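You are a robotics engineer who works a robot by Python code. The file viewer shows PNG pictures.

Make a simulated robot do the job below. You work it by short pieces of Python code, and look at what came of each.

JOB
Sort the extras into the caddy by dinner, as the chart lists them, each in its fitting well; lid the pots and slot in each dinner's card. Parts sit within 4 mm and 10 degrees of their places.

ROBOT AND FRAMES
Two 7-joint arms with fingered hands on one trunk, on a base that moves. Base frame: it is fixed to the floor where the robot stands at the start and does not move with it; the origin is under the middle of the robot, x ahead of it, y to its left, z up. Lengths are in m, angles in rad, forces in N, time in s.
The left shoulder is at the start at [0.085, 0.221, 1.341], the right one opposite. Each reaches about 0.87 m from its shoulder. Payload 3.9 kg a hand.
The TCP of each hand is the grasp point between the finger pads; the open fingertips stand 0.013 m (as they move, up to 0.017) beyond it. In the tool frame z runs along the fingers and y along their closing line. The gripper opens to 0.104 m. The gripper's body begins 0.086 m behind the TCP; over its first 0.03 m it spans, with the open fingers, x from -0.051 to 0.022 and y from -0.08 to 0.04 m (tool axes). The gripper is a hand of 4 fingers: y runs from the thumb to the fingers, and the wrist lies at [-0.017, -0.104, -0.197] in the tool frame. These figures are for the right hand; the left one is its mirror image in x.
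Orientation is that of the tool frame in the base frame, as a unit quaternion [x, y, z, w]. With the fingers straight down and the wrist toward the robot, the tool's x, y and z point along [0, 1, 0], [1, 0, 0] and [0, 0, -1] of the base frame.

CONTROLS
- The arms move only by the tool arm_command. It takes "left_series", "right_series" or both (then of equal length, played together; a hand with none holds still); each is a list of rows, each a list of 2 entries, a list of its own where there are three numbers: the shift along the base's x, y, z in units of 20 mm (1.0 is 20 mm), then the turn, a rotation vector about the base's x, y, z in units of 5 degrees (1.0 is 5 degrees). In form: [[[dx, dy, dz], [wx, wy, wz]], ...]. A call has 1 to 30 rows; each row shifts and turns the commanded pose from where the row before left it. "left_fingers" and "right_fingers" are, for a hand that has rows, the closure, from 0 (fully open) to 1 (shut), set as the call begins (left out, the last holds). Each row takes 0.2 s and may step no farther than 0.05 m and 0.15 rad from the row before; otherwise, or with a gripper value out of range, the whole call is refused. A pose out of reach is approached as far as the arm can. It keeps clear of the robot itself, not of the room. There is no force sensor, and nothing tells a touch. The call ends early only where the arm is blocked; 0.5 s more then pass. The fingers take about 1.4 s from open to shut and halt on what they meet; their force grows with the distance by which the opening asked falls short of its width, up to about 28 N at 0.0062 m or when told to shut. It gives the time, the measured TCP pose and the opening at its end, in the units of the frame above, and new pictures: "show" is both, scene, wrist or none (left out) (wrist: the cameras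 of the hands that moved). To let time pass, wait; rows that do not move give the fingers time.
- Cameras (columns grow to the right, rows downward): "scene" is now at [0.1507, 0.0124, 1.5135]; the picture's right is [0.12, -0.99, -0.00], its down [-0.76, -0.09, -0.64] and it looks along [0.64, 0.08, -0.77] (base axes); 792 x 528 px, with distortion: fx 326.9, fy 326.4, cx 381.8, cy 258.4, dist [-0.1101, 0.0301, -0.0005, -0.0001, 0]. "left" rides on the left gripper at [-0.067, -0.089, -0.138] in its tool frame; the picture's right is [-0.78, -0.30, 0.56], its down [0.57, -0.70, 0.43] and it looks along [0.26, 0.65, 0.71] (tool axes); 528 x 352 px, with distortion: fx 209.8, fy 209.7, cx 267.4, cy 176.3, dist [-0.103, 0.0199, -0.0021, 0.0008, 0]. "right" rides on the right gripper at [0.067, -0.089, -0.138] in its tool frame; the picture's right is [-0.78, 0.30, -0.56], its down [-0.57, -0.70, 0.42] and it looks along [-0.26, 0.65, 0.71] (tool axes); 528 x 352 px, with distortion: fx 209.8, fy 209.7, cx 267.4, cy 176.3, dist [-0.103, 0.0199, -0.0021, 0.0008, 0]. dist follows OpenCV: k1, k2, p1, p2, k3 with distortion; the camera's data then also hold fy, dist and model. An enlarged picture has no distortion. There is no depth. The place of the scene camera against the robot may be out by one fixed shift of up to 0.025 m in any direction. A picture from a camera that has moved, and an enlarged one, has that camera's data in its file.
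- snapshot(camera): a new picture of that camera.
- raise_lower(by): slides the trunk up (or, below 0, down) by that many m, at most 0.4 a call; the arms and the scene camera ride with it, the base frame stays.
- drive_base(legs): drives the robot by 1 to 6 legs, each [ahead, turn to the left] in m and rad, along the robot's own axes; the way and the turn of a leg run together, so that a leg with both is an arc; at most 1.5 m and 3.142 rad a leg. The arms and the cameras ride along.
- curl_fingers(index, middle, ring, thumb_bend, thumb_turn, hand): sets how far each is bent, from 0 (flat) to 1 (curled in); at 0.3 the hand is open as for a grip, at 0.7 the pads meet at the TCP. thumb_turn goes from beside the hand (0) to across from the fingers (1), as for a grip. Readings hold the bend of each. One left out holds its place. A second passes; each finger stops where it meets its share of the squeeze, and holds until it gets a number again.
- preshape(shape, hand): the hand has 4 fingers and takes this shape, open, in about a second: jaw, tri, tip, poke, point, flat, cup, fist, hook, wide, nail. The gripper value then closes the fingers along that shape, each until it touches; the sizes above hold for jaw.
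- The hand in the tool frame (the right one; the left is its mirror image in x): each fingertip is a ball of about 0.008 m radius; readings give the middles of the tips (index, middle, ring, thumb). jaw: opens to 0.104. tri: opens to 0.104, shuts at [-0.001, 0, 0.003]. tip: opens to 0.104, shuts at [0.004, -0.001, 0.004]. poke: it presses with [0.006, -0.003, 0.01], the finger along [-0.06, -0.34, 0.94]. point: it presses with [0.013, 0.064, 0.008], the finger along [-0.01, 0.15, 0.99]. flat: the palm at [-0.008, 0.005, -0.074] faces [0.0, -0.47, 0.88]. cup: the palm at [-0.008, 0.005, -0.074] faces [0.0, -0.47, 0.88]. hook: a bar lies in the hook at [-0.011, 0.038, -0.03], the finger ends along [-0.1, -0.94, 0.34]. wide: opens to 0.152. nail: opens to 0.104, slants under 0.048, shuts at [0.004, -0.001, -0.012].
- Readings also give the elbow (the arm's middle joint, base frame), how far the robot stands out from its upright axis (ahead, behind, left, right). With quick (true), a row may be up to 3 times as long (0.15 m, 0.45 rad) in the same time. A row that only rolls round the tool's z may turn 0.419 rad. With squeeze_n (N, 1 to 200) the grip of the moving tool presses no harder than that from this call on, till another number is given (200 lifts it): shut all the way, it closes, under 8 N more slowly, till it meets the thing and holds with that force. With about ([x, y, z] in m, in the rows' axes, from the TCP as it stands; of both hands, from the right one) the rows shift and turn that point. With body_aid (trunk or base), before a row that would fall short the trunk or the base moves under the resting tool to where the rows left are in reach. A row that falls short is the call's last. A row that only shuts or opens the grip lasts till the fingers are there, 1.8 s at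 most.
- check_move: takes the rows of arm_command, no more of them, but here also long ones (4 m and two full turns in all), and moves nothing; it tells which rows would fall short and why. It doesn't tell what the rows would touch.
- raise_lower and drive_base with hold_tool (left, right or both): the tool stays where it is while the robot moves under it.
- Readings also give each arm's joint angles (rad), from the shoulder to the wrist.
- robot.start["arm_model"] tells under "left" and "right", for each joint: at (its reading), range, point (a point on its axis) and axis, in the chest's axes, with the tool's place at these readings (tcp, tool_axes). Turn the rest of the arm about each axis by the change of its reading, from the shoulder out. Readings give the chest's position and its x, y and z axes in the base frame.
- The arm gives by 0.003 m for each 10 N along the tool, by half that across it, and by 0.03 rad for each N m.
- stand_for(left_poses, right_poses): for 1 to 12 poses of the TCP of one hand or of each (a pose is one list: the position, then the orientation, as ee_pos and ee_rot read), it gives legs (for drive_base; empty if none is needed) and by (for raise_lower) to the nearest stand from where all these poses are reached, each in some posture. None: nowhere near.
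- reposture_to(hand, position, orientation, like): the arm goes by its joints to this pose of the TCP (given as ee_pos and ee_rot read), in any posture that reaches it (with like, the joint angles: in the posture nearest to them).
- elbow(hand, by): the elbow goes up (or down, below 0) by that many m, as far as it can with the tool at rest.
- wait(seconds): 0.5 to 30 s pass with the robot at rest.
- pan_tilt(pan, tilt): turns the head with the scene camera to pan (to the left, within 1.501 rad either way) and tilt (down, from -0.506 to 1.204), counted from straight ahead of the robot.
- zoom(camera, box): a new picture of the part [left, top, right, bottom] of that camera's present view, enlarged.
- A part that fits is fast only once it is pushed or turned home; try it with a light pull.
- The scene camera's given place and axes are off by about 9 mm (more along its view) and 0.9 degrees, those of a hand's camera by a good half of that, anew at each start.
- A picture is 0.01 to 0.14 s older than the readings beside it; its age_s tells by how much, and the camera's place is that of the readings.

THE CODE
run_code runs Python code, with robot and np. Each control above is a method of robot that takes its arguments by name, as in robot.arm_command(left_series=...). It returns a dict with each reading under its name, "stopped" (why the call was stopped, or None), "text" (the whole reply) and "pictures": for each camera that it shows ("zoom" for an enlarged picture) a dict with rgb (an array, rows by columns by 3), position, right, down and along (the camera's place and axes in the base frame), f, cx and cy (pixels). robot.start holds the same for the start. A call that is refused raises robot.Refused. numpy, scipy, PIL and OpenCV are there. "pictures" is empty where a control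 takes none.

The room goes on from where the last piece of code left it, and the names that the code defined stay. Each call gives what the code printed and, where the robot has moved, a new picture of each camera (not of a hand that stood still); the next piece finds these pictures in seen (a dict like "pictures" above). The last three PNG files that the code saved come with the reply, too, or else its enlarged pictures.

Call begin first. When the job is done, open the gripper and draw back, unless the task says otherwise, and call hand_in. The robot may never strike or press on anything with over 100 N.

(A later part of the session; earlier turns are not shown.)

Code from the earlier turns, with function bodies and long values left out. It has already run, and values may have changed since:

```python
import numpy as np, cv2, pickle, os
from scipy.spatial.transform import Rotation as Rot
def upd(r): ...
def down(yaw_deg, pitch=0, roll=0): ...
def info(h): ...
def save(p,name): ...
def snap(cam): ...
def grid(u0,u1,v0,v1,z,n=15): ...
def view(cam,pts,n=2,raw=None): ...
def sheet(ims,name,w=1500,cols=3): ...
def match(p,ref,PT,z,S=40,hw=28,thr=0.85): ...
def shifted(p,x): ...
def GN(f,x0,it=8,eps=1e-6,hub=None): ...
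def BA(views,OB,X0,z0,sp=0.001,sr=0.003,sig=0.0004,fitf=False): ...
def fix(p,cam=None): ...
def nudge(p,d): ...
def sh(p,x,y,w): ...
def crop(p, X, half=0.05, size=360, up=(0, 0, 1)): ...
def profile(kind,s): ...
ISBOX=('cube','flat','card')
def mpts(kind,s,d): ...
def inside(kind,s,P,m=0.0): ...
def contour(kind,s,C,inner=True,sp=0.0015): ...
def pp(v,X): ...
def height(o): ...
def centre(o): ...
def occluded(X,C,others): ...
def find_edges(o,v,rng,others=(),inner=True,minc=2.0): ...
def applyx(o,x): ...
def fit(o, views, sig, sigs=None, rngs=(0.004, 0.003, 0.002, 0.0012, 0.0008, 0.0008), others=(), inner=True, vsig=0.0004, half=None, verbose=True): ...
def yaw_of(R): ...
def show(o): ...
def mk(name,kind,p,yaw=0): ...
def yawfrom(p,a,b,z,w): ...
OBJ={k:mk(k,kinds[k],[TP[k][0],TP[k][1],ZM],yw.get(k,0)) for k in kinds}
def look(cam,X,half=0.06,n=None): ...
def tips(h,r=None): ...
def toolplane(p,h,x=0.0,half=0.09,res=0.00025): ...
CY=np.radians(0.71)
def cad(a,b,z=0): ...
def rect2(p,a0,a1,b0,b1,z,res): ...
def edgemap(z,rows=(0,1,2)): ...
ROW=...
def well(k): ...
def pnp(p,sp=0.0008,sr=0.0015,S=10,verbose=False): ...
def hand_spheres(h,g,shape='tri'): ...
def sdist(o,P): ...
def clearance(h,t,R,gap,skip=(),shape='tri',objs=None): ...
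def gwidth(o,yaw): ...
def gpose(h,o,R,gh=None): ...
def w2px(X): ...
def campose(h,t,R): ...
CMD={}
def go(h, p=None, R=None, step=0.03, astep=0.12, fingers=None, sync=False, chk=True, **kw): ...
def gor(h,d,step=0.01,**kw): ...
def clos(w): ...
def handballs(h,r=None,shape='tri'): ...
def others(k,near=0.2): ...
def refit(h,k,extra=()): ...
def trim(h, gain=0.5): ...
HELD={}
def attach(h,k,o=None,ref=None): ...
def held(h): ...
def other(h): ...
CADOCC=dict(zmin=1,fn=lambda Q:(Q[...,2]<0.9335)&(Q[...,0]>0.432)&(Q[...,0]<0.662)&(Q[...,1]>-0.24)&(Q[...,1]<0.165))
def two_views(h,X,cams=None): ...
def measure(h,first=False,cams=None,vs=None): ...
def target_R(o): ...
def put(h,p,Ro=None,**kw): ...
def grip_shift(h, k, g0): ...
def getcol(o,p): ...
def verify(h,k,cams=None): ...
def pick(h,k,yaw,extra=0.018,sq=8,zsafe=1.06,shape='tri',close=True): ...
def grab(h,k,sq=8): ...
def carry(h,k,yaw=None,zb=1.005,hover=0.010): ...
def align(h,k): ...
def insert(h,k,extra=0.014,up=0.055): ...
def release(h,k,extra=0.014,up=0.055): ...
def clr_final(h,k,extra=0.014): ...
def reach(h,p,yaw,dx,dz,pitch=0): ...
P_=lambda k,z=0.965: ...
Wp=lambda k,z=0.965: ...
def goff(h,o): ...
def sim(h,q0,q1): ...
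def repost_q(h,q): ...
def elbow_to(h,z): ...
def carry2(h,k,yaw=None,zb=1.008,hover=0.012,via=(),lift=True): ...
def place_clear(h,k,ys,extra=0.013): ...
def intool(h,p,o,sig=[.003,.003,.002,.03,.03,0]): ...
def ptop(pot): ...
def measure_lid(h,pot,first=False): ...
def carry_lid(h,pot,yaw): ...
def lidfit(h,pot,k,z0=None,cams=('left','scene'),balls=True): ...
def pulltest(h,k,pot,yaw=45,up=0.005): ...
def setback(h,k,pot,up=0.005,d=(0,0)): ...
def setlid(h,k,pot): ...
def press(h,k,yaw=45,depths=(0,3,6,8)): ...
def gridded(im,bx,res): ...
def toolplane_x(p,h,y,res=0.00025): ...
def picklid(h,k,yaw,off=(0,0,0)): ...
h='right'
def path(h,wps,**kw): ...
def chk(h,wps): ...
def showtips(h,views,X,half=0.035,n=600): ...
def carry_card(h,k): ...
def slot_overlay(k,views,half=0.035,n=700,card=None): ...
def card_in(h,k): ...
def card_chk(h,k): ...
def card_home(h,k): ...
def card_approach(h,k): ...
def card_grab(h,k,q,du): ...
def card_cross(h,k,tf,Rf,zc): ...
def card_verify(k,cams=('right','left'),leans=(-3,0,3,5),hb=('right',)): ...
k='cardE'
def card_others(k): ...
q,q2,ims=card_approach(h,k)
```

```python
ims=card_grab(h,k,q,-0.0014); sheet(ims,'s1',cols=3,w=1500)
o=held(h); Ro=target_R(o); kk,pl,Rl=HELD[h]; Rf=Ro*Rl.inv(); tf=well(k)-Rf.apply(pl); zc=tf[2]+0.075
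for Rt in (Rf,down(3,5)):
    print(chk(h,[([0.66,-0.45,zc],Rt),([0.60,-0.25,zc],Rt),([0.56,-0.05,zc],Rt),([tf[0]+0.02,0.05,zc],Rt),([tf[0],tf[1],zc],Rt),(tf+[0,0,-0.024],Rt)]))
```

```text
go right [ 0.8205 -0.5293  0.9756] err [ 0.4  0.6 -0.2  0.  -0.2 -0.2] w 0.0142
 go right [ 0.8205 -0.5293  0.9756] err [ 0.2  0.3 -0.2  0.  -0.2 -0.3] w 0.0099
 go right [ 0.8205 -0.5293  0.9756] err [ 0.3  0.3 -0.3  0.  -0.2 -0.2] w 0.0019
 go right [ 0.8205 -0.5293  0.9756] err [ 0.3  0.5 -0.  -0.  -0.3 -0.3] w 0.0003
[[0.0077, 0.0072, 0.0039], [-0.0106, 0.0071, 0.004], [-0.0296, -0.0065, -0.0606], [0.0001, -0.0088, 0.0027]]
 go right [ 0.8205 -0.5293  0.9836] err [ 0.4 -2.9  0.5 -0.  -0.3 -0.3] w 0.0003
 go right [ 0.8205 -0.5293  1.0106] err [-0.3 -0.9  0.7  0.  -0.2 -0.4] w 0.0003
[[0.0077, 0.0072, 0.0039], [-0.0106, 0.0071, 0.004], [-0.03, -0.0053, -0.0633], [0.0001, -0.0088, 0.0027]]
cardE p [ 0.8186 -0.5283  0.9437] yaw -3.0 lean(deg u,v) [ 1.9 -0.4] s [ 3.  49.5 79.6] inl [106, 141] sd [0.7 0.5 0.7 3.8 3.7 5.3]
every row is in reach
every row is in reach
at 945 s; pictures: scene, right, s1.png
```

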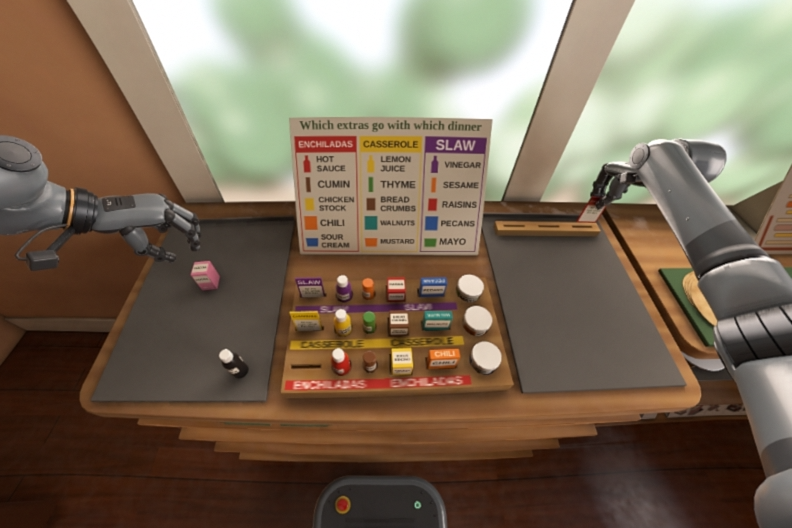

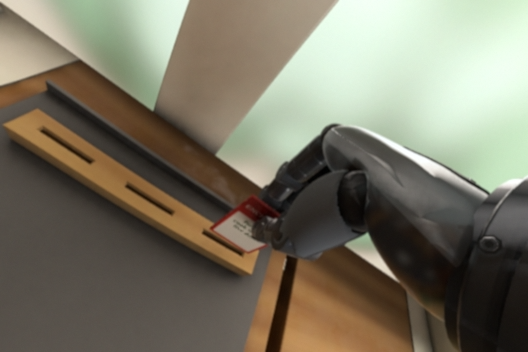

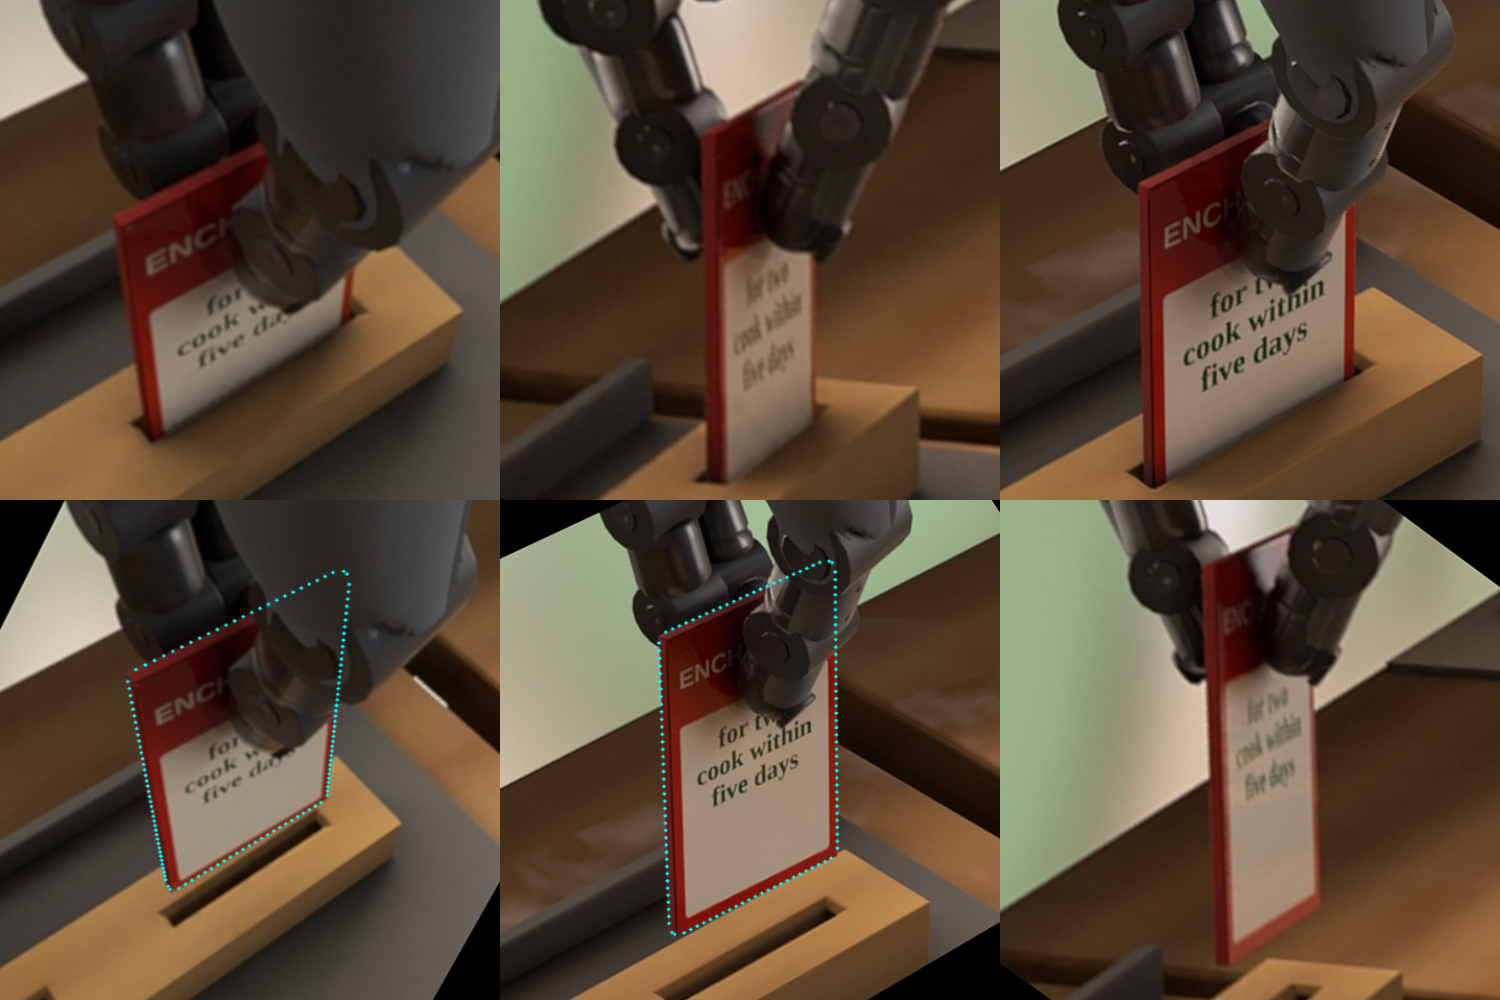

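```python
go('left',[0.59,0.34,1.08],down(-55,10),step=0.03); info('left')
tf,Rf,zc=carry_card(h,k)
print(chk(h,[([0.60,-0.05,zc],Rf),([tf[0],tf[1],zc],Rf),(tf+[0,0,-0.024],Rf)]))
q=card_cross(h,k,tf,Rf,zc); sheet(q['ims']+slot_overlay(k,q['vs'],card=q),'s1',cols=2,w=1200)
```

```text
go left [0.59 0.34 1.08] err [-0.3  0.2  1.6 -0.1  0.2  0.1] w 0.0259
left t 946.4 pos [0.5897 0.3402 1.0816] yaw -54.9 z [ 0.0958 -0.1443 -0.9849] w 0.0259 q [1.813, 2.026, -2.082, 2.079, 2.449, -0.691, -1.087] elb [0.1699, 0.3439, 1.4006]
tf [0.4775 0.1207 1.001 ] tool z [ 0.0707 -0.0034 -0.9975]
 path right 18 rows -> [ 0.6   -0.25   1.081] err [-1.9 -1.6  0.6  0.3 -0.3 -0.2] w 0.0003 t 950.6
right t 950.6 pos [ 0.5981 -0.2516  1.0816] yaw 2.4 z [ 0.0756  0.0023 -0.9971] w 0.0003 q [0.068, 1.161, -0.288, 2.475, 0.59, -1.302, 0.911] elb [0.4211, -0.603, 1.1838]
every row is in reach
clr (np.float64(0.022169112894909707), 'hot')
cardE p [ 0.5985 -0.2509  1.0132] yaw 0.8 lean(deg u,v) [ 0.5 -0.1] s [ 3.  49.5 79.6] inl [104] sd [0.5 0.3 0.7 4.8 5.2 9.2]
 path right 7 rows -> [ 0.6   -0.05   1.081] err [-0.2 -1.4  1.3 -0.2 -0.1 -0.3] w 0.0003 t 952.5
right t 952.5 pos [ 0.5998 -0.0514  1.0823] yaw 2.4 z [ 0.0731 -0.0075 -0.9973] w 0.0003 q [0.621, 0.656, -0.93, 2.318, 0.255, -1.728, 1.199] elb [0.5354, -0.4515, 1.1287]
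right t 953.5 pos [ 0.6002 -0.051   1.0822] yaw 2.6 z [ 0.0706 -0.0042 -0.9975] w 0.0003 q [0.834, 0.852, -1.108, 2.354, 0.412, -1.618, 1.421] elb [0.5712, -0.4794, 1.2032]
 path right 8 rows -> [0.4775 0.1207 1.081 ] err [-1.5  1.5 -1.4  0.   0.1 -0. ] w 0.0003 t 956.1
right t 956.1 pos [0.476  0.1222 1.0796] yaw 2.6 z [ 0.0694 -0.0027 -0.9976] w 0.0003 q [1.073, 0.232, -1.403, 2.201, 0.384, -2.016, 1.803] elb [0.5883, -0.2899, 1.1815]
 path right 5 rows -> [0.4775 0.1207 1.015 ] err [ 0.6  0.3 -0.3  0.4 -0.1  0. ] w 0.0003 t 957.5
right t 957.5 pos [0.4781 0.1209 1.0147] yaw 2.6 z [ 0.0727  0.0027 -0.9973] w 0.0003 q [1.021, 0.262, -1.553, 2.124, 0.279, -1.876, 1.864] elb [0.5816, -0.3026, 1.1644]
pnp right 11 [-0.7  0.4 -0.3 -0.4 -1.5  0.2] rms 0.11
pnp left 14 [-0.3 -0.6  0.4  0.9 -1.  -2.7] rms 0.16
cardE p [0.4755 0.1215 0.9476] yaw 1.2 lean(deg u,v) [ 0.5 -0.1] s [ 3.  49.5 79.6] inl [106, 135] sd [0.2 0.2 0.4 4.6 2.5 4. ]
  vs well (mm) [-2.4  0.4 13.6] moved in fit [-2.4  0.4 -0.4]
at 957 s; pictures: scene, right, left, s1.png
```

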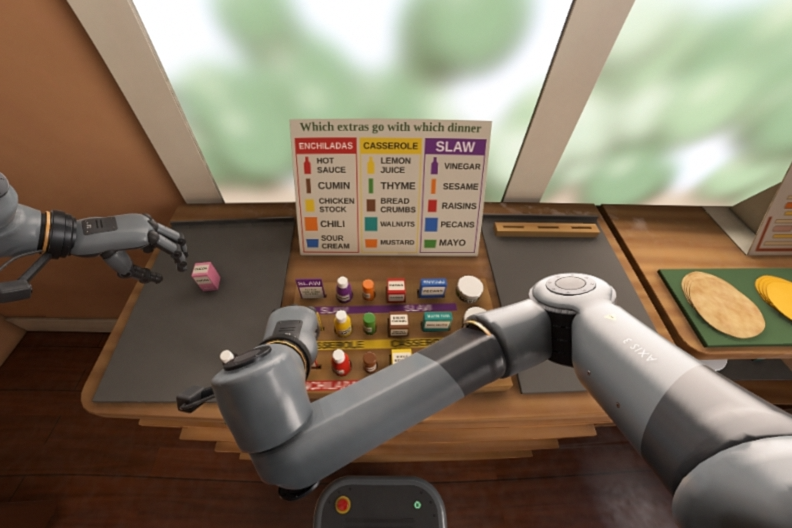

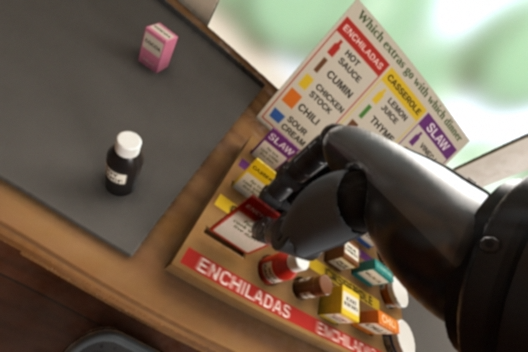

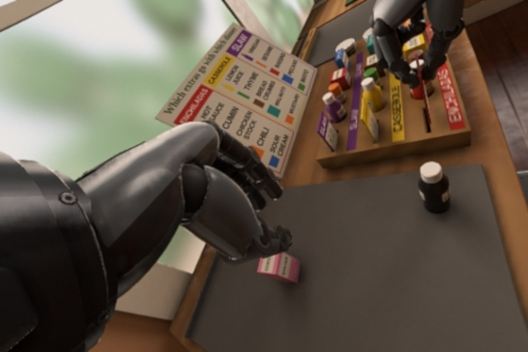

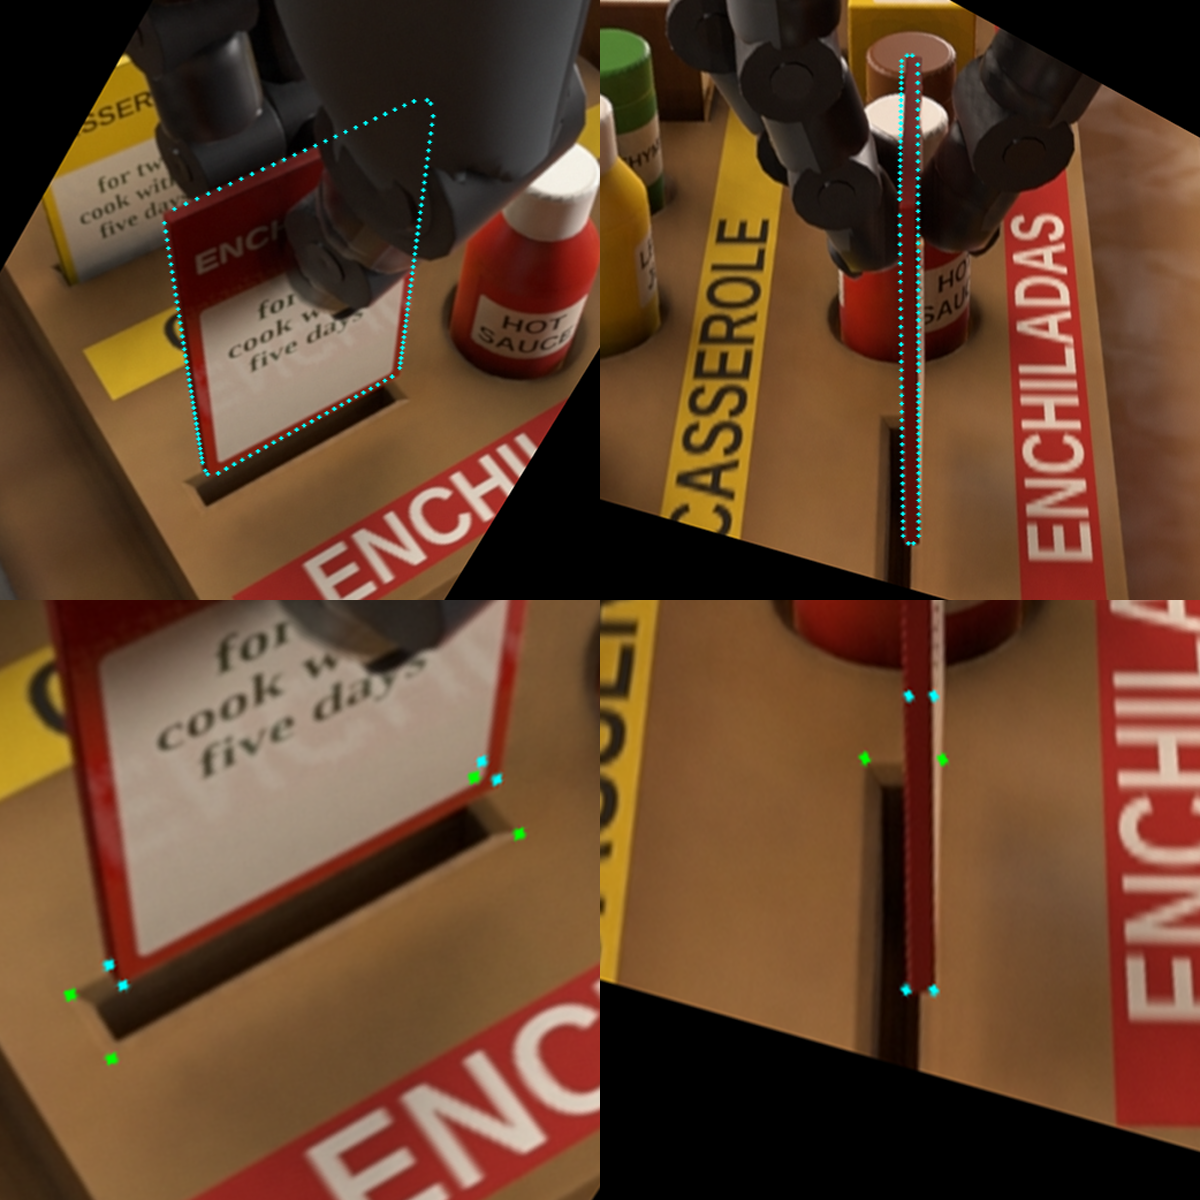

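```python
o=dict(q); o['R']=Rot.from_euler('z',-1.2,degrees=True)*q['R']; o['p']=q['p']+[-0.0004,0,0]; OBJ[k]=o; attach(h,k)
put(h,well(k)+[0,0,0.006],step=0.005,astep=0.03)
q=measure(h,cams=('right','left')); sheet(q['ims']+slot_overlay(k,q['vs'],card=q),'s1',cols=2,w=1200)
```

```text
go right [0.4797 0.1205 1.0074] err [-0.8  0.3  0.1  0.5 -0.  -0.1] w 0.0003
pnp right 11 [-0.8 -0.1 -1.  -1.1 -1.3 -0.2] rms 0.11
pnp left 15 [-0.3 -0.8  0.4  0.9 -1.1 -2.6] rms 0.14
cardE p [0.4778 0.1216 0.9401] yaw 1.1 lean(deg u,v) [ 0.3 -0.3] s [ 3.  49.5 79.6] inl [121, 119] sd [0.2 0.2 0.3 4.5 2.3 4.1]
  vs well (mm) [-0.1  0.5  6.1] moved in fit [-0.1  0.5  0.1]
at 958 s; pictures: scene, right, s1.png
```

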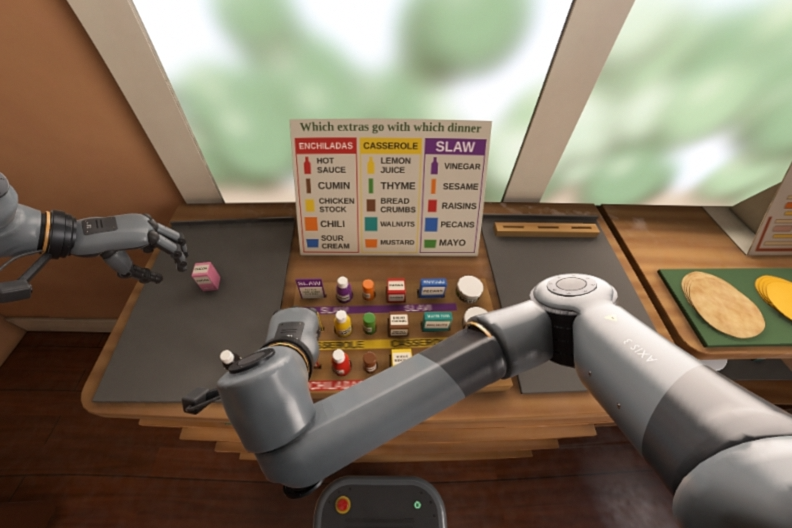

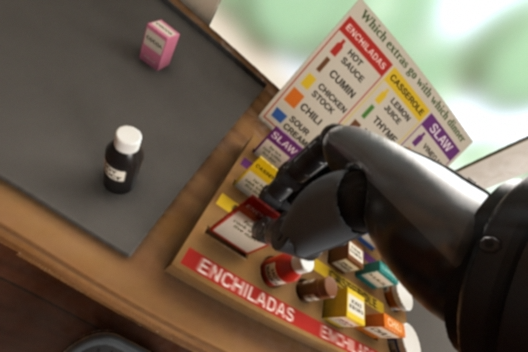

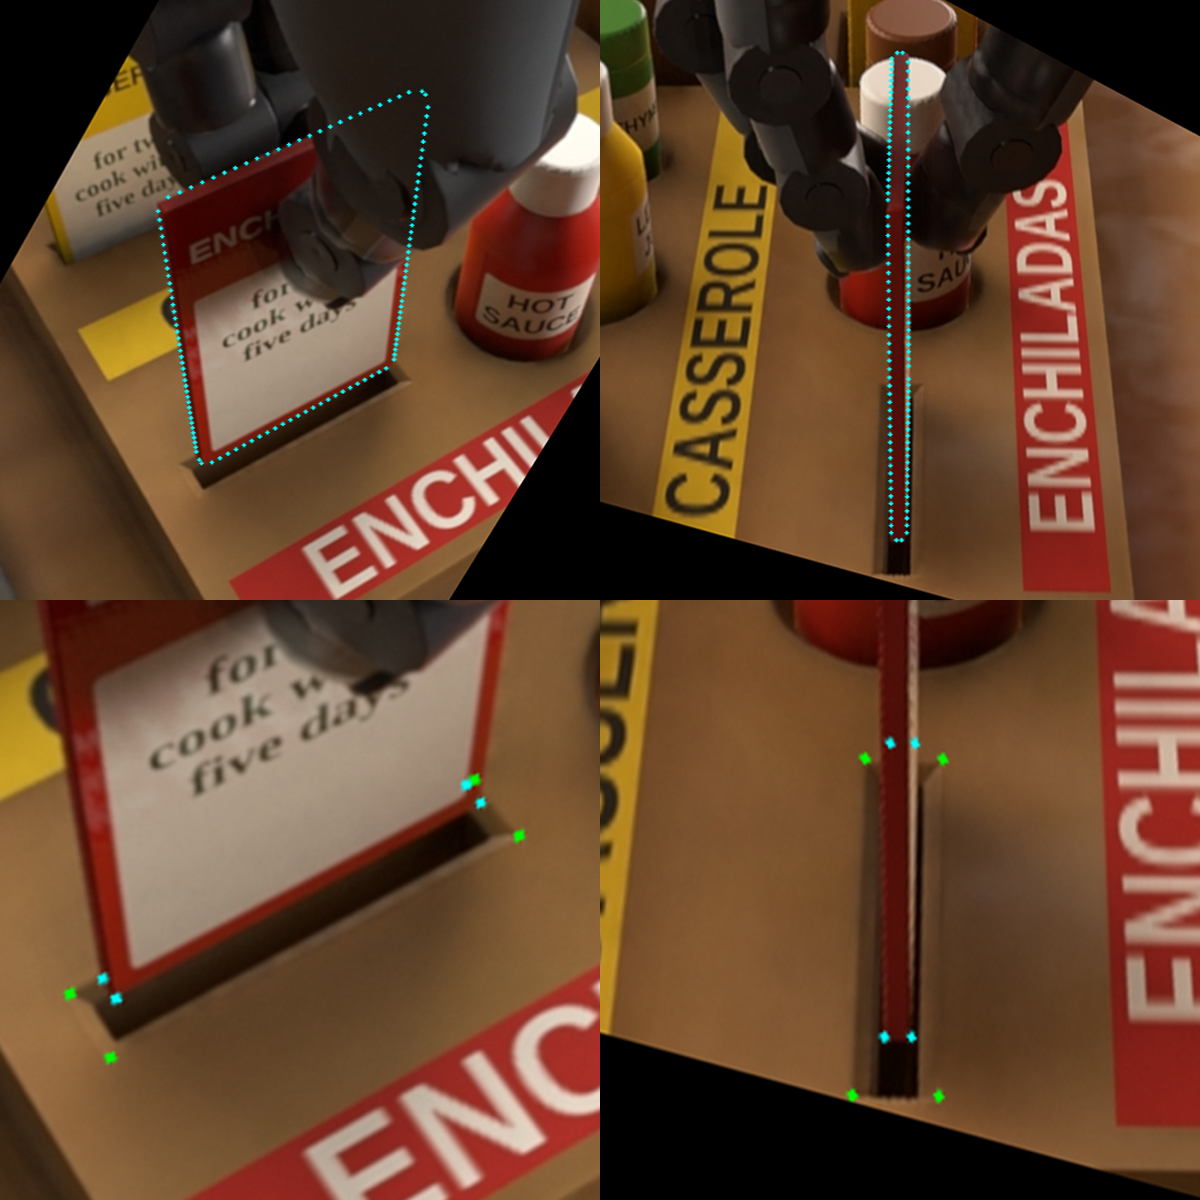

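```python
q,vs=card_in(h,k); sheet(q['ims']+slot_overlay(k,vs),'s1',cols=2,w=1200); info(h)
print(clearance(h,CMD[h][0]-[0,0,0.015],CMD[h][1],0.022,skip=[k]))
```

```text
go right [0.4794 0.1204 1.0038] err [ 0.3 -0.5  0.3  0.3 -0.2  0.2] w 0.0003
pnp right 11 [-0.9  1.   0.3  0.4 -1.3 -1.1] rms 0.10
pnp left 13 [-0.4 -0.8  0.4  1.  -1.2 -2.3] rms 0.16
cardE p [0.4779 0.1212 0.9368] yaw 1.0 lean(deg u,v) [-0.1  0.2] s [ 3.  49.5 79.6] inl [121, 126] sd [0.2 0.2 0.3 4.6 2.2 3.9]
  vs well (mm) [0.  0.1 2.8] moved in fit [0.  0.1 0.3]
 go right [0.4795 0.1201 1.002 ] err [-1.2 -0.  -1.   0.1 -0.3  0.1] w 0.0003
 go right [0.4795 0.1201 0.997 ] err [-1.6  0.5 -1.4  0.1 -0.3 -0.1] w 0.0003
 go right [0.4795 0.1201 0.991 ] err [-0.2  1.  -2.2  0.  -0.4 -0.1] w 0.0003
pnp right 11 [-0.9  0.4 -0.1 -0.3 -1.8 -2. ] rms 0.11
pnp left 13 [-0.1 -0.7  0.5  0.9 -0.9 -2.7] rms 0.16
cardE p [0.4785 0.1198 0.9239] yaw -0.1 lean(deg u,v) [-0.7  1.1] s [ 3.  49.5 79.6] inl [71, 96] sd [0.2 0.3 0.4 6.2 4.3 5. ]
  mid check [ 0.7 -1.3 -0.1] vs well [  0.7  -1.3 -10.1]
right t 961.6 pos [0.4793 0.121  0.9888] yaw 2.6 z [ 0.0887 -0.0074 -0.996 ] w 0.0003 q [1.016, 0.26, -1.614, 2.077, 0.241, -1.833, 1.89] elb [0.5796, -0.3058, 1.164]
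(np.float64(0.021213912646230404), 'hot')
at 962 s; pictures: scene, right, s1.png
```

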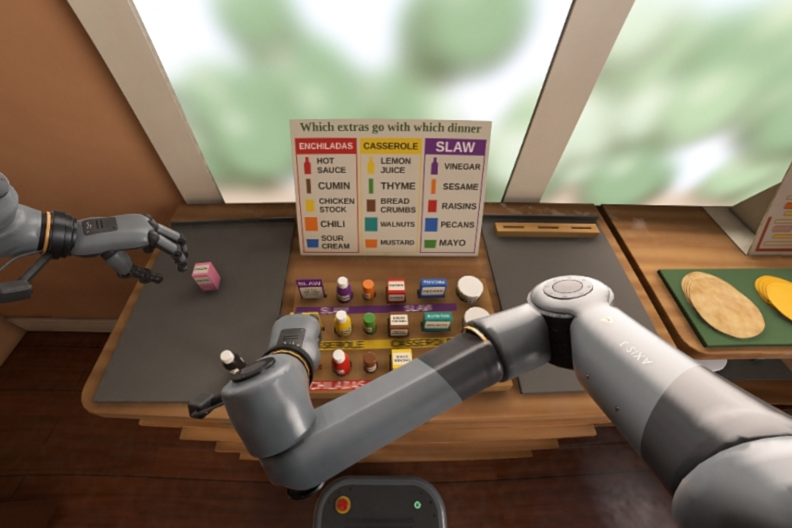

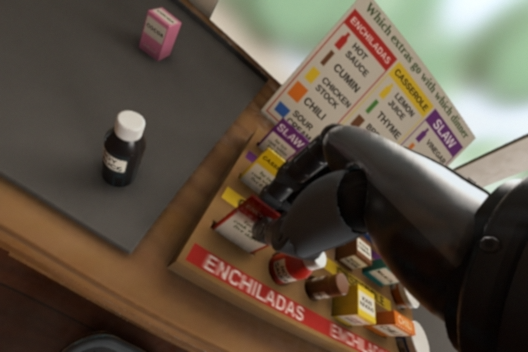

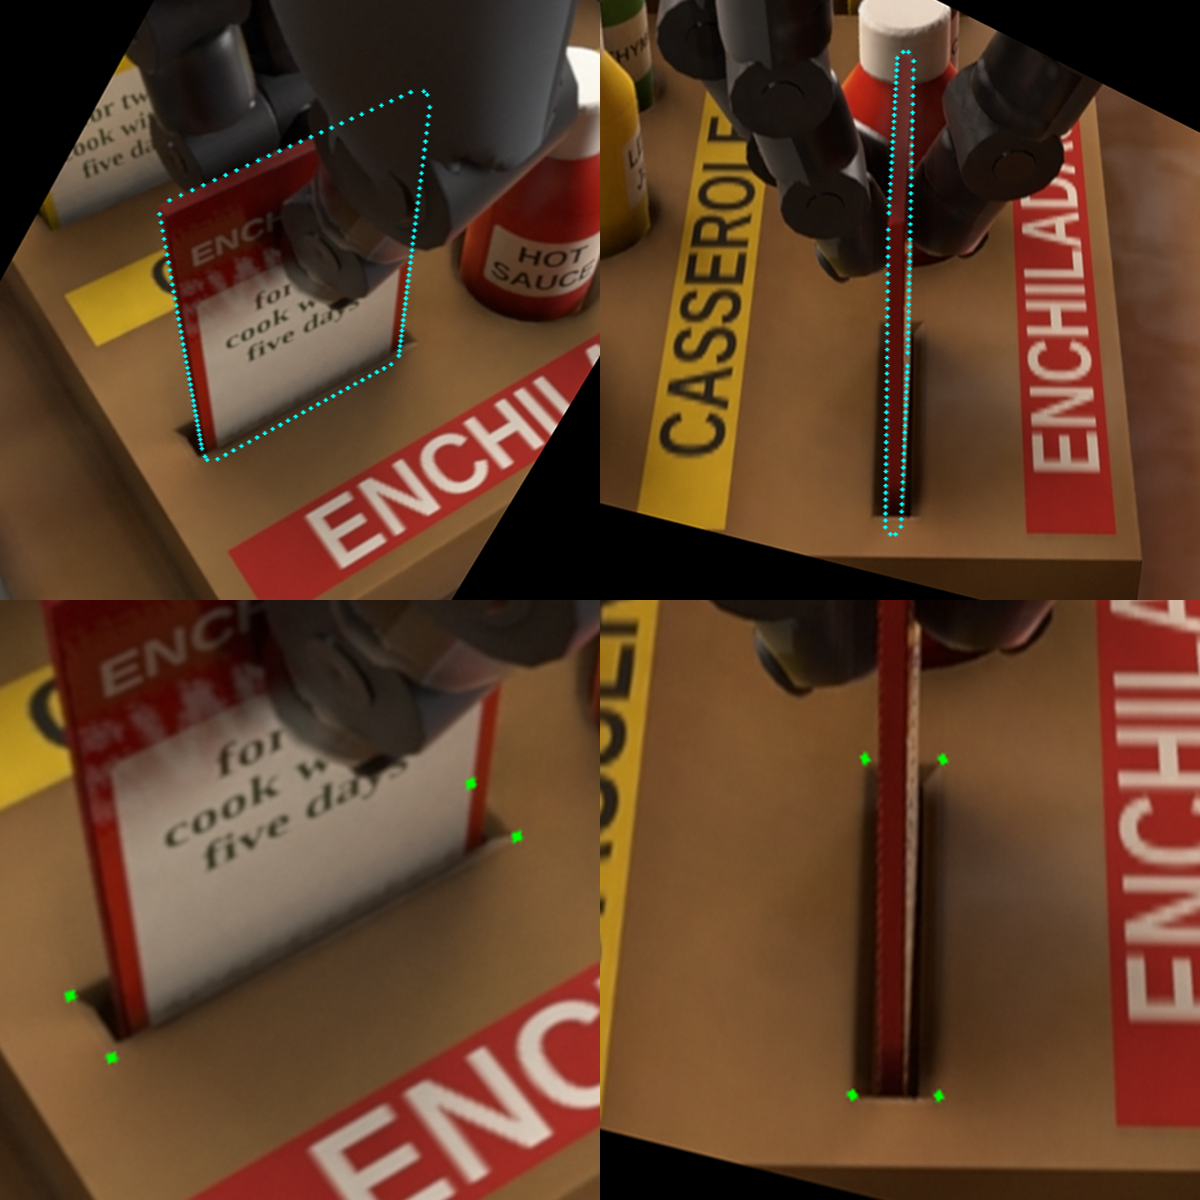

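```python
gor(h,[0,0.0005,0],step=0.002)
ims=card_home(h,k); q=card_verify('cardE'); sheet(ims[:2]+q['ims'],'s1',cols=2,w=1200); info(h)
```

```text
go right [0.4795 0.1206 0.991 ] err [-0.1  0.4 -2.1  0.1 -0.3 -0.1] w 0.0003
 go right [0.4795 0.1206 0.983 ] err [-0.8  0.4 -0.8  0.1 -0.3  0.1] w 0.0003
pnp right 11 [-1.1 -0.8  0.1 -1.3 -1.6 -1.1] rms 0.10
pnp left 12 [-0.1 -0.8  0.4  0.8 -0.7 -2.6] rms 0.17
cardE p [0.4788 0.1202 0.9161] yaw -0.1 lean(deg u,v) [-0.7  1.1] s [ 3.  49.5 79.6] inl [59, 88] sd [0.3 0.3 0.4 7.4 5.  5.1]
  check [ 0.9 -1.5  0.1] vs well [  0.9  -1.  -17.9]
 go right [0.4795 0.1206 0.9766] err [-0.6 -0.2 -1.1  0.1 -0.5  0.1] w 0.0003
pnp right 10 [ 0.7 -0.8 -0.7  1.  -1.8 -1.3] rms 0.11
pnp left 11 [ 0.  -0.8  0.5  0.8 -0.1 -2.6] rms 0.16
cardE p [0.4788 0.1214 0.9101] yaw -0.2 lean(deg u,v) [-0.9  0.2] s [ 3.  49.5 79.6] inl [55, 87] sd [0.3 0.3 0.4 8.3 5.5 5.2]
  check [ 1.  -0.3  0.5] vs well [  1.    0.2 -23.9]
 go right [0.4795 0.1206 0.9766] err [-0.6 -0.1 -2.   0.1 -0.3 -0.1] w 0.017
 go right [0.4795 0.1206 0.9886] err [-2.6  0.4 -0.1  0.1 -0.3 -0.1] w 0.0172
 go right [0.4795 0.1206 1.0286] err [-0.7  0.1 -0.8  0.1 -0.3  0.1] w 0.0172
pnp right 12 [ 0.1 -0.4  0.3 -0.6 -1.8 -1.6] rms 0.11
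pnp left 14 [-0.1 -0.8  0.4  0.9 -0.8 -2.9] rms 0.15
cardE p [0.4765 0.1226 0.9077] yaw -1.1 lean(deg u,v) [-1.5 -1. ] s [ 3.  49.5 79.6] inl [58, 75] sd [0.3 0.3 0.7 9.4 5.8 4.7]
  FINAL vs well [ -1.3   1.5 -26.3]
pnp right 12 [ 0.  -0.4  0.3 -0.6 -1.7 -1.6] rms 0.11
pnp left 14 [-0.1 -0.8  0.4  0.9 -0.8 -2.9] rms 0.16
cardE p [0.4787 0.1217 0.9088] yaw -0.1 lean(deg u,v) [-3.4 -0.1] s [ 3.  49.5 79.6] inl [86, 103] sd [0.2 0.3 0.6 7.8 4.3 3.5]
  base vs slot [  0.9   0.6 -25.2] centre [-1.5  0.6]
right t 967.9 pos [0.4788 0.1206 1.0278] yaw 2.8 z [ 0.0874 -0.0058 -0.9962] w 0.0172 q [1.037, 0.257, -1.536, 2.136, 0.286, -1.906, 1.85] elb [0.5829, -0.2998, 1.1729]
at 968 s; pictures: scene, right, s1.png
```

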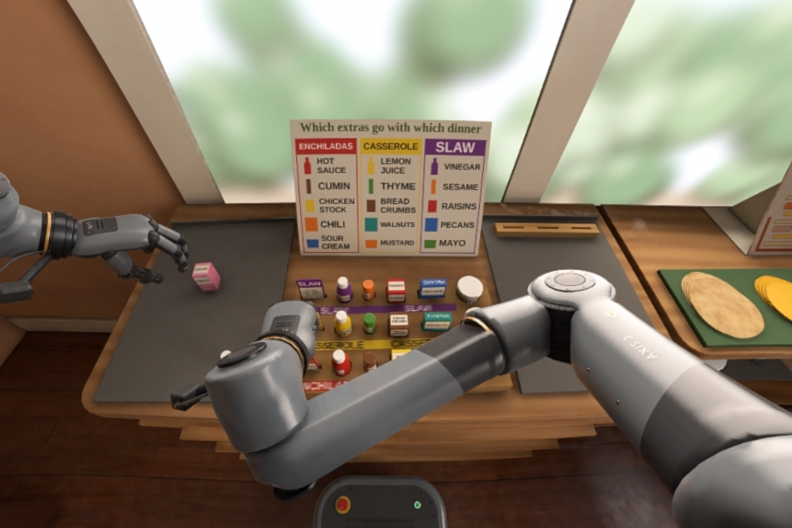

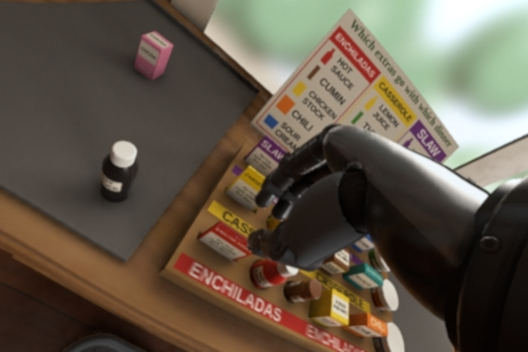

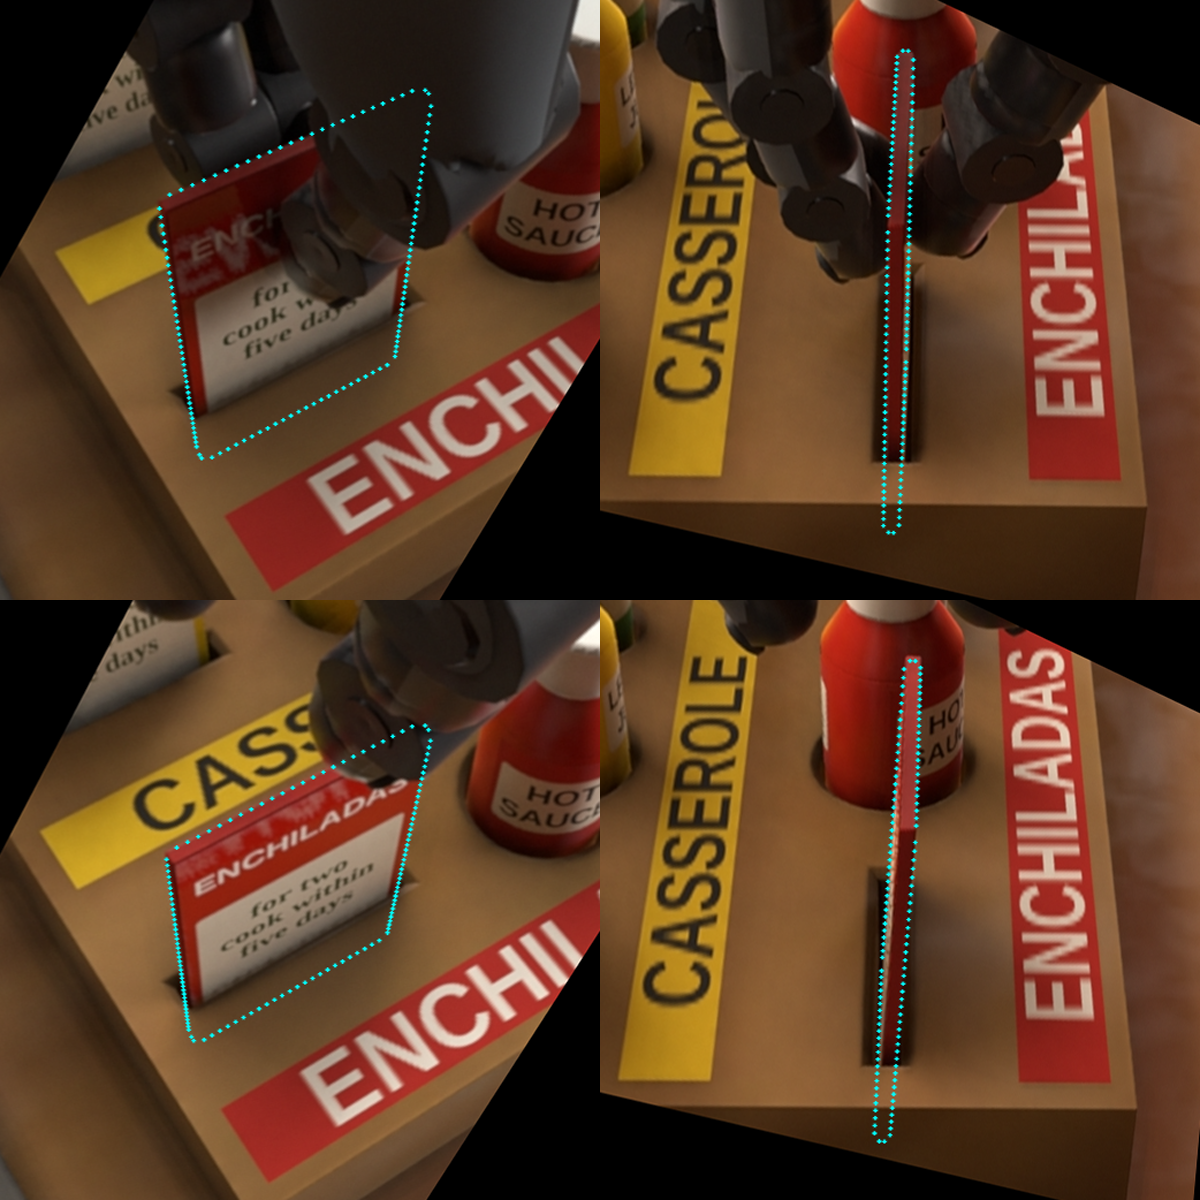

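```python
path(h,[([0.485,0.12,1.06],None,0.016),([0.56,0.05,1.075],None,0.025),([0.60,-0.10,1.08],down(10,5),0.03),([0.60,-0.36,1.09],down(45,10),0.03)]); info(h)
elbow_to(h,1.20)
raw=snap('scene')
A=view('scene',grid(0.43,0.67,-0.24,0.17,[0.92,0.99]),n=5); save(A,'s1')
B=view('scene',np.array([[0.74,0.175,0.905],[0.74,-0.245,0.905],[0.88,0.17,1.165],[0.87,-0.245,1.165]]),n=3); save(B,'s2')
print(A['rgb'].shape,B['rgb'].shape)
```

```text
path right 23 rows -> [ 0.6  -0.36  1.09] err [-1.3 -0.  -0.9  0.1 -0.  -0.3] w 0.0172 t 973.0
right t 973.0 pos [ 0.5987 -0.36    1.0891] yaw 44.7 z [ 0.1236  0.1245 -0.9845] w 0.0172 q [0.846, 1.977, -1.089, 2.112, 2.45, -0.527, -0.89] elb [0.4028, -0.6172, 1.4172]
right t 975.5 pos [ 0.5997 -0.3586  1.0907] yaw 44.7 z [ 0.1227  0.1228 -0.9848] w 0.0172 q [1.791, 1.981, -2.047, 2.121, 2.306, -0.55, -0.833] elb [0.3976, -0.6222, 1.4078]
(915, 1526, 3) (523, 791, 3)
at 975 s; pictures: scene, right, s1.png, s2.png
```

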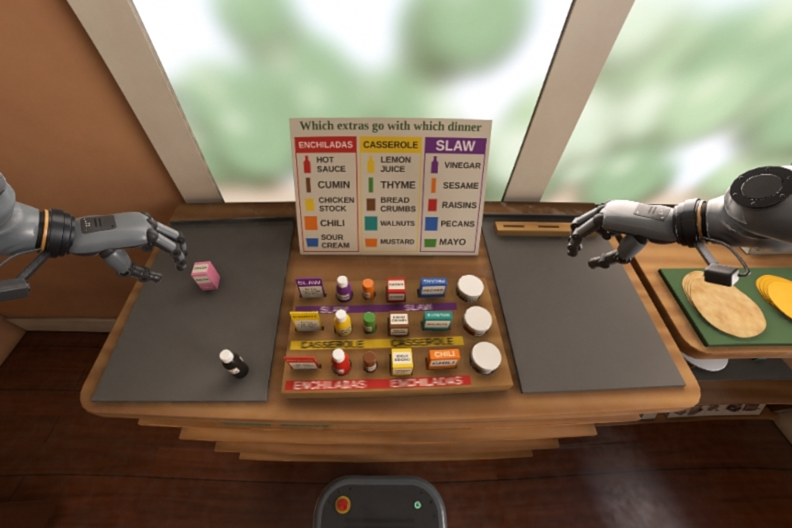

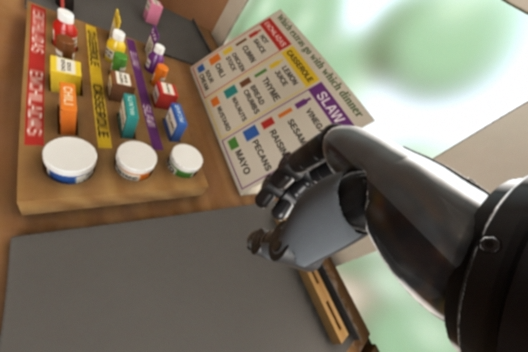

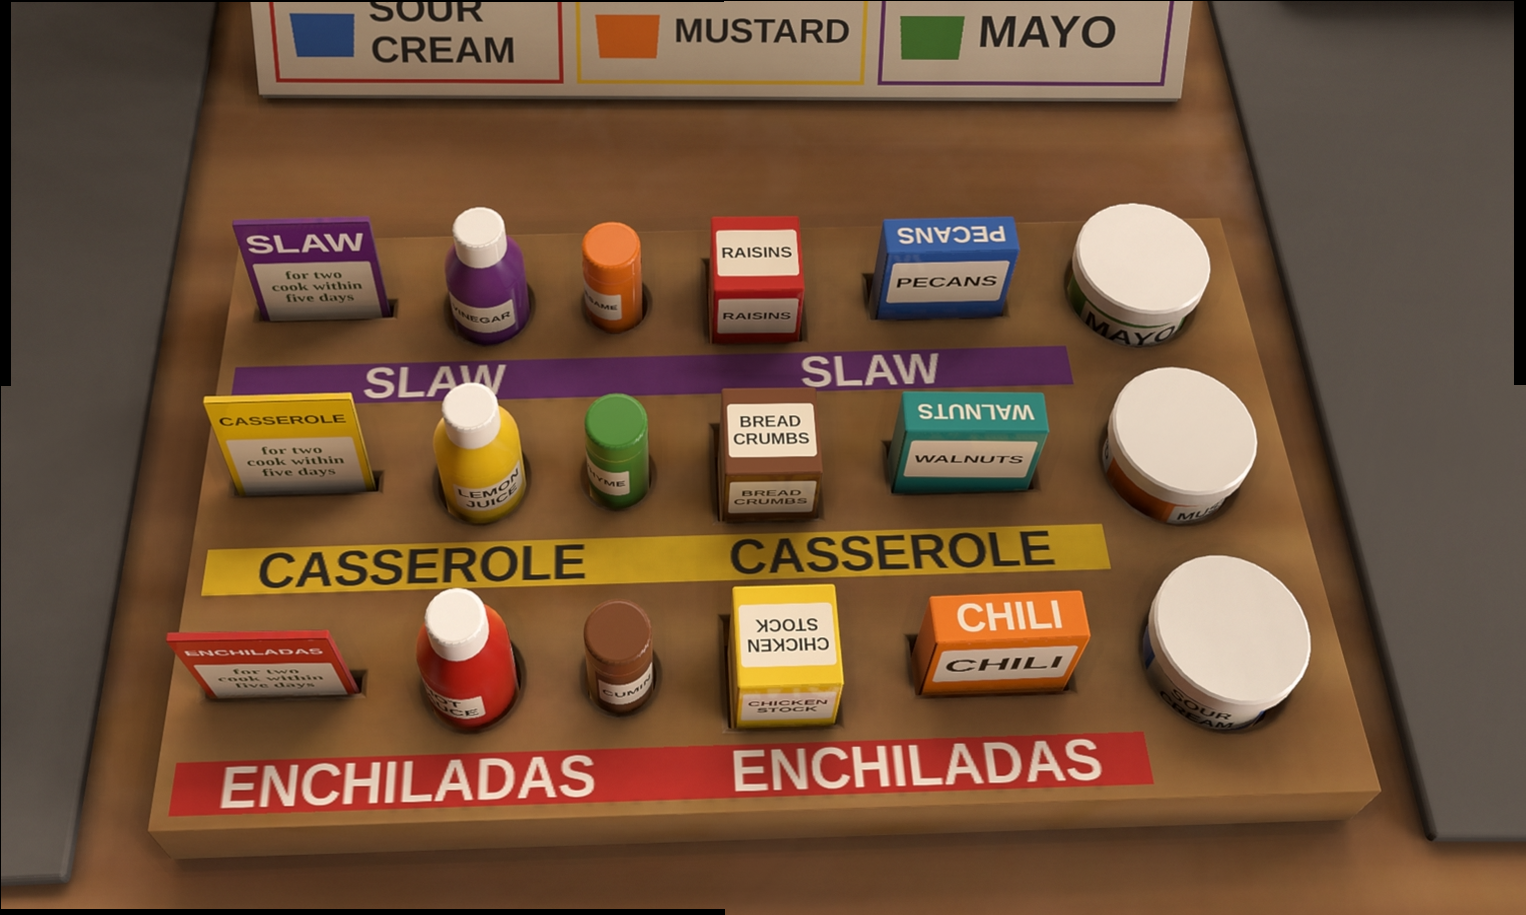

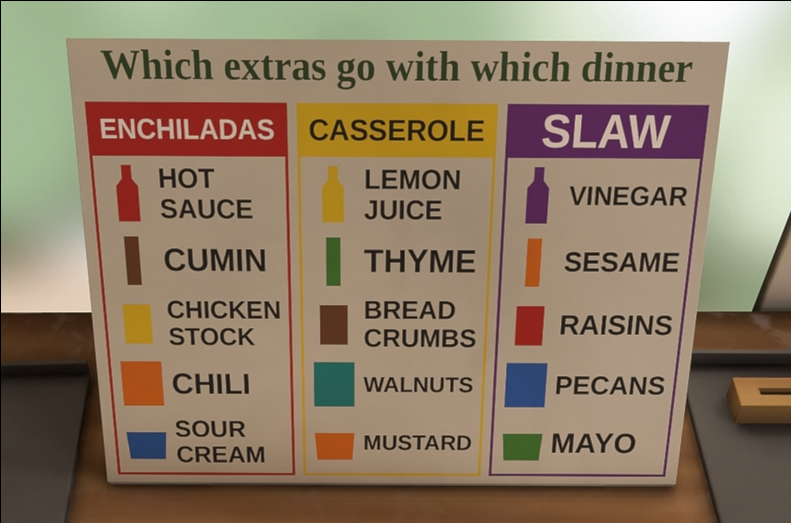

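```python
upd(robot.wait(seconds=5))
res=[]; ims=[]
LIDOF={'lid1':'sour','lid3':'mustard','lid2':'mayo'}
import io,contextlib
for kk in list(ROW)+list(LIDOF):
    o=OBJ[kk]
    if o['kind']=='pot': continue
    W_=well(LIDOF.get(kk,kk)); cams=('scene','left') if W_[1]>-0.03 else ('scene','right')
    with contextlib.redirect_stdout(io.StringIO()):
        vs=two_views(h,centre(o)+[0,0,0.008],cams)
        box=o['kind'] in ISBOX
        q=fit(o,vs,[.0015,.0015,.002,.03,.03,.03*box],others=[v for v in others(kk) if v['name']!=LIDOF.get(kk)]+[CADOCC],vsig=0.0002,rngs=(.002,.0015,.001,.0008),verbose=False)
    zz=q['R'].apply([0,0,1]); yw=(yaw_of(q['R'])-np.degrees(CY)+45)%90-45 if box else 0
    print('%-8s base vs well'%kk,np.round((q['p']-W_)*1000,1),'centre',np.round((centre(q)-W_)*1000,1)[:2],'tilt %.1f yaw %.1f'%(np.degrees(np.arccos(zz[2])),yw),q['inl'])
    ims.append(q['ims'][1])
sheet(ims,'s1',cols=6,w=1680)
for kk in ('soy','cocoa'):
    o=OBJ[kk]; q=fit(o,[look('scene',centre(o),0.06),look('left',centre(o),0.06)],[.003,.003,0,0,0,.05*(o['kind'] in ISBOX)],others=handballs('left'),verbose=False); print(kk,'moved',np.round((q['p']-o['p'])*1000,1))
```

```text
hot      base vs well [  0.3   0.2 -23.9] centre [0.1 0.4] tilt 0.4 yaw 0.0 [115, 112]
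cumin    base vs well [ -0.8   0.4 -24.1] centre [-0.9  0.2] tilt 0.4 yaw 0.0 [59, 45]
chicken  base vs well [ -0.2  -0.4 -24.7] centre [-0.4 -0.6] tilt 0.6 yaw -0.2 [140, 119]
chili    base vs well [  1.   -0.7 -24.6] centre [ 0.5 -0.4] tilt 0.9 yaw 0.3 [163, 158]
cardE    base vs well [  0.7   0.8 -24.5] centre [-1.7  0.8] tilt 3.5 yaw -1.0 [109, 105]
lemon    base vs well [ -0.8  -0.8 -23.7] centre [-0.6 -0.7] tilt 0.3 yaw 0.0 [120, 99]
thyme    base vs well [ -0.4   0.  -23.9] centre [-0.2 -0. ] tilt 0.5 yaw 0.0 [74, 55]
bread    base vs well [ -0.3  -0.1 -25. ] centre [-0.5 -0.3] tilt 0.7 yaw -0.5 [123, 98]
walnuts  base vs well [  0.7   0.4 -24.6] centre [0.2 0.5] tilt 0.8 yaw -2.4 [156, 149]
cardC    base vs well [ -0.3   1.1 -23.9] centre [2.2 1.1] tilt 3.6 yaw 0.4 [110, 107]
vinegar  base vs well [ -1.   -0.6 -23.7] centre [-0.9 -0.5] tilt 0.2 yaw 0.0 [119, 112]
sesame   base vs well [ -1.2   1.  -24. ] centre [-0.9  1.1] tilt 0.5 yaw 0.0 [78, 55]
raisins  base vs well [ -0.    0.1 -24.6] centre [-0.2  0.1] tilt 0.3 yaw -0.8 [150, 127]
pecans   base vs well [  0.7  -0.9 -24.6] centre [ 0.6 -1. ] tilt 0.3 yaw -0.0 [135, 135]
cardS    base vs well [  0.   1. -24.] centre [2. 1.] tilt 2.8 yaw 0.4 [110, 110]
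lid1     base vs well [ 0.9  0.5 14.4] centre [0.9 0.5] tilt 0.3 yaw 0.0 [110, 117]
lid3     base vs well [ 0.1  0.3 14.3] centre [0.1 0.2] tilt 0.1 yaw 0.0 [113, 115]
lid2     base vs well [-0.   0.1 14.3] centre [-0.  0.] tilt 0.3 yaw 0.0 [115, 116]
soy moved [-0.3  0.5  0. ]
cocoa moved [-0.1 -0.   0. ]
at 980 s; pictures: scene, s1.png
```

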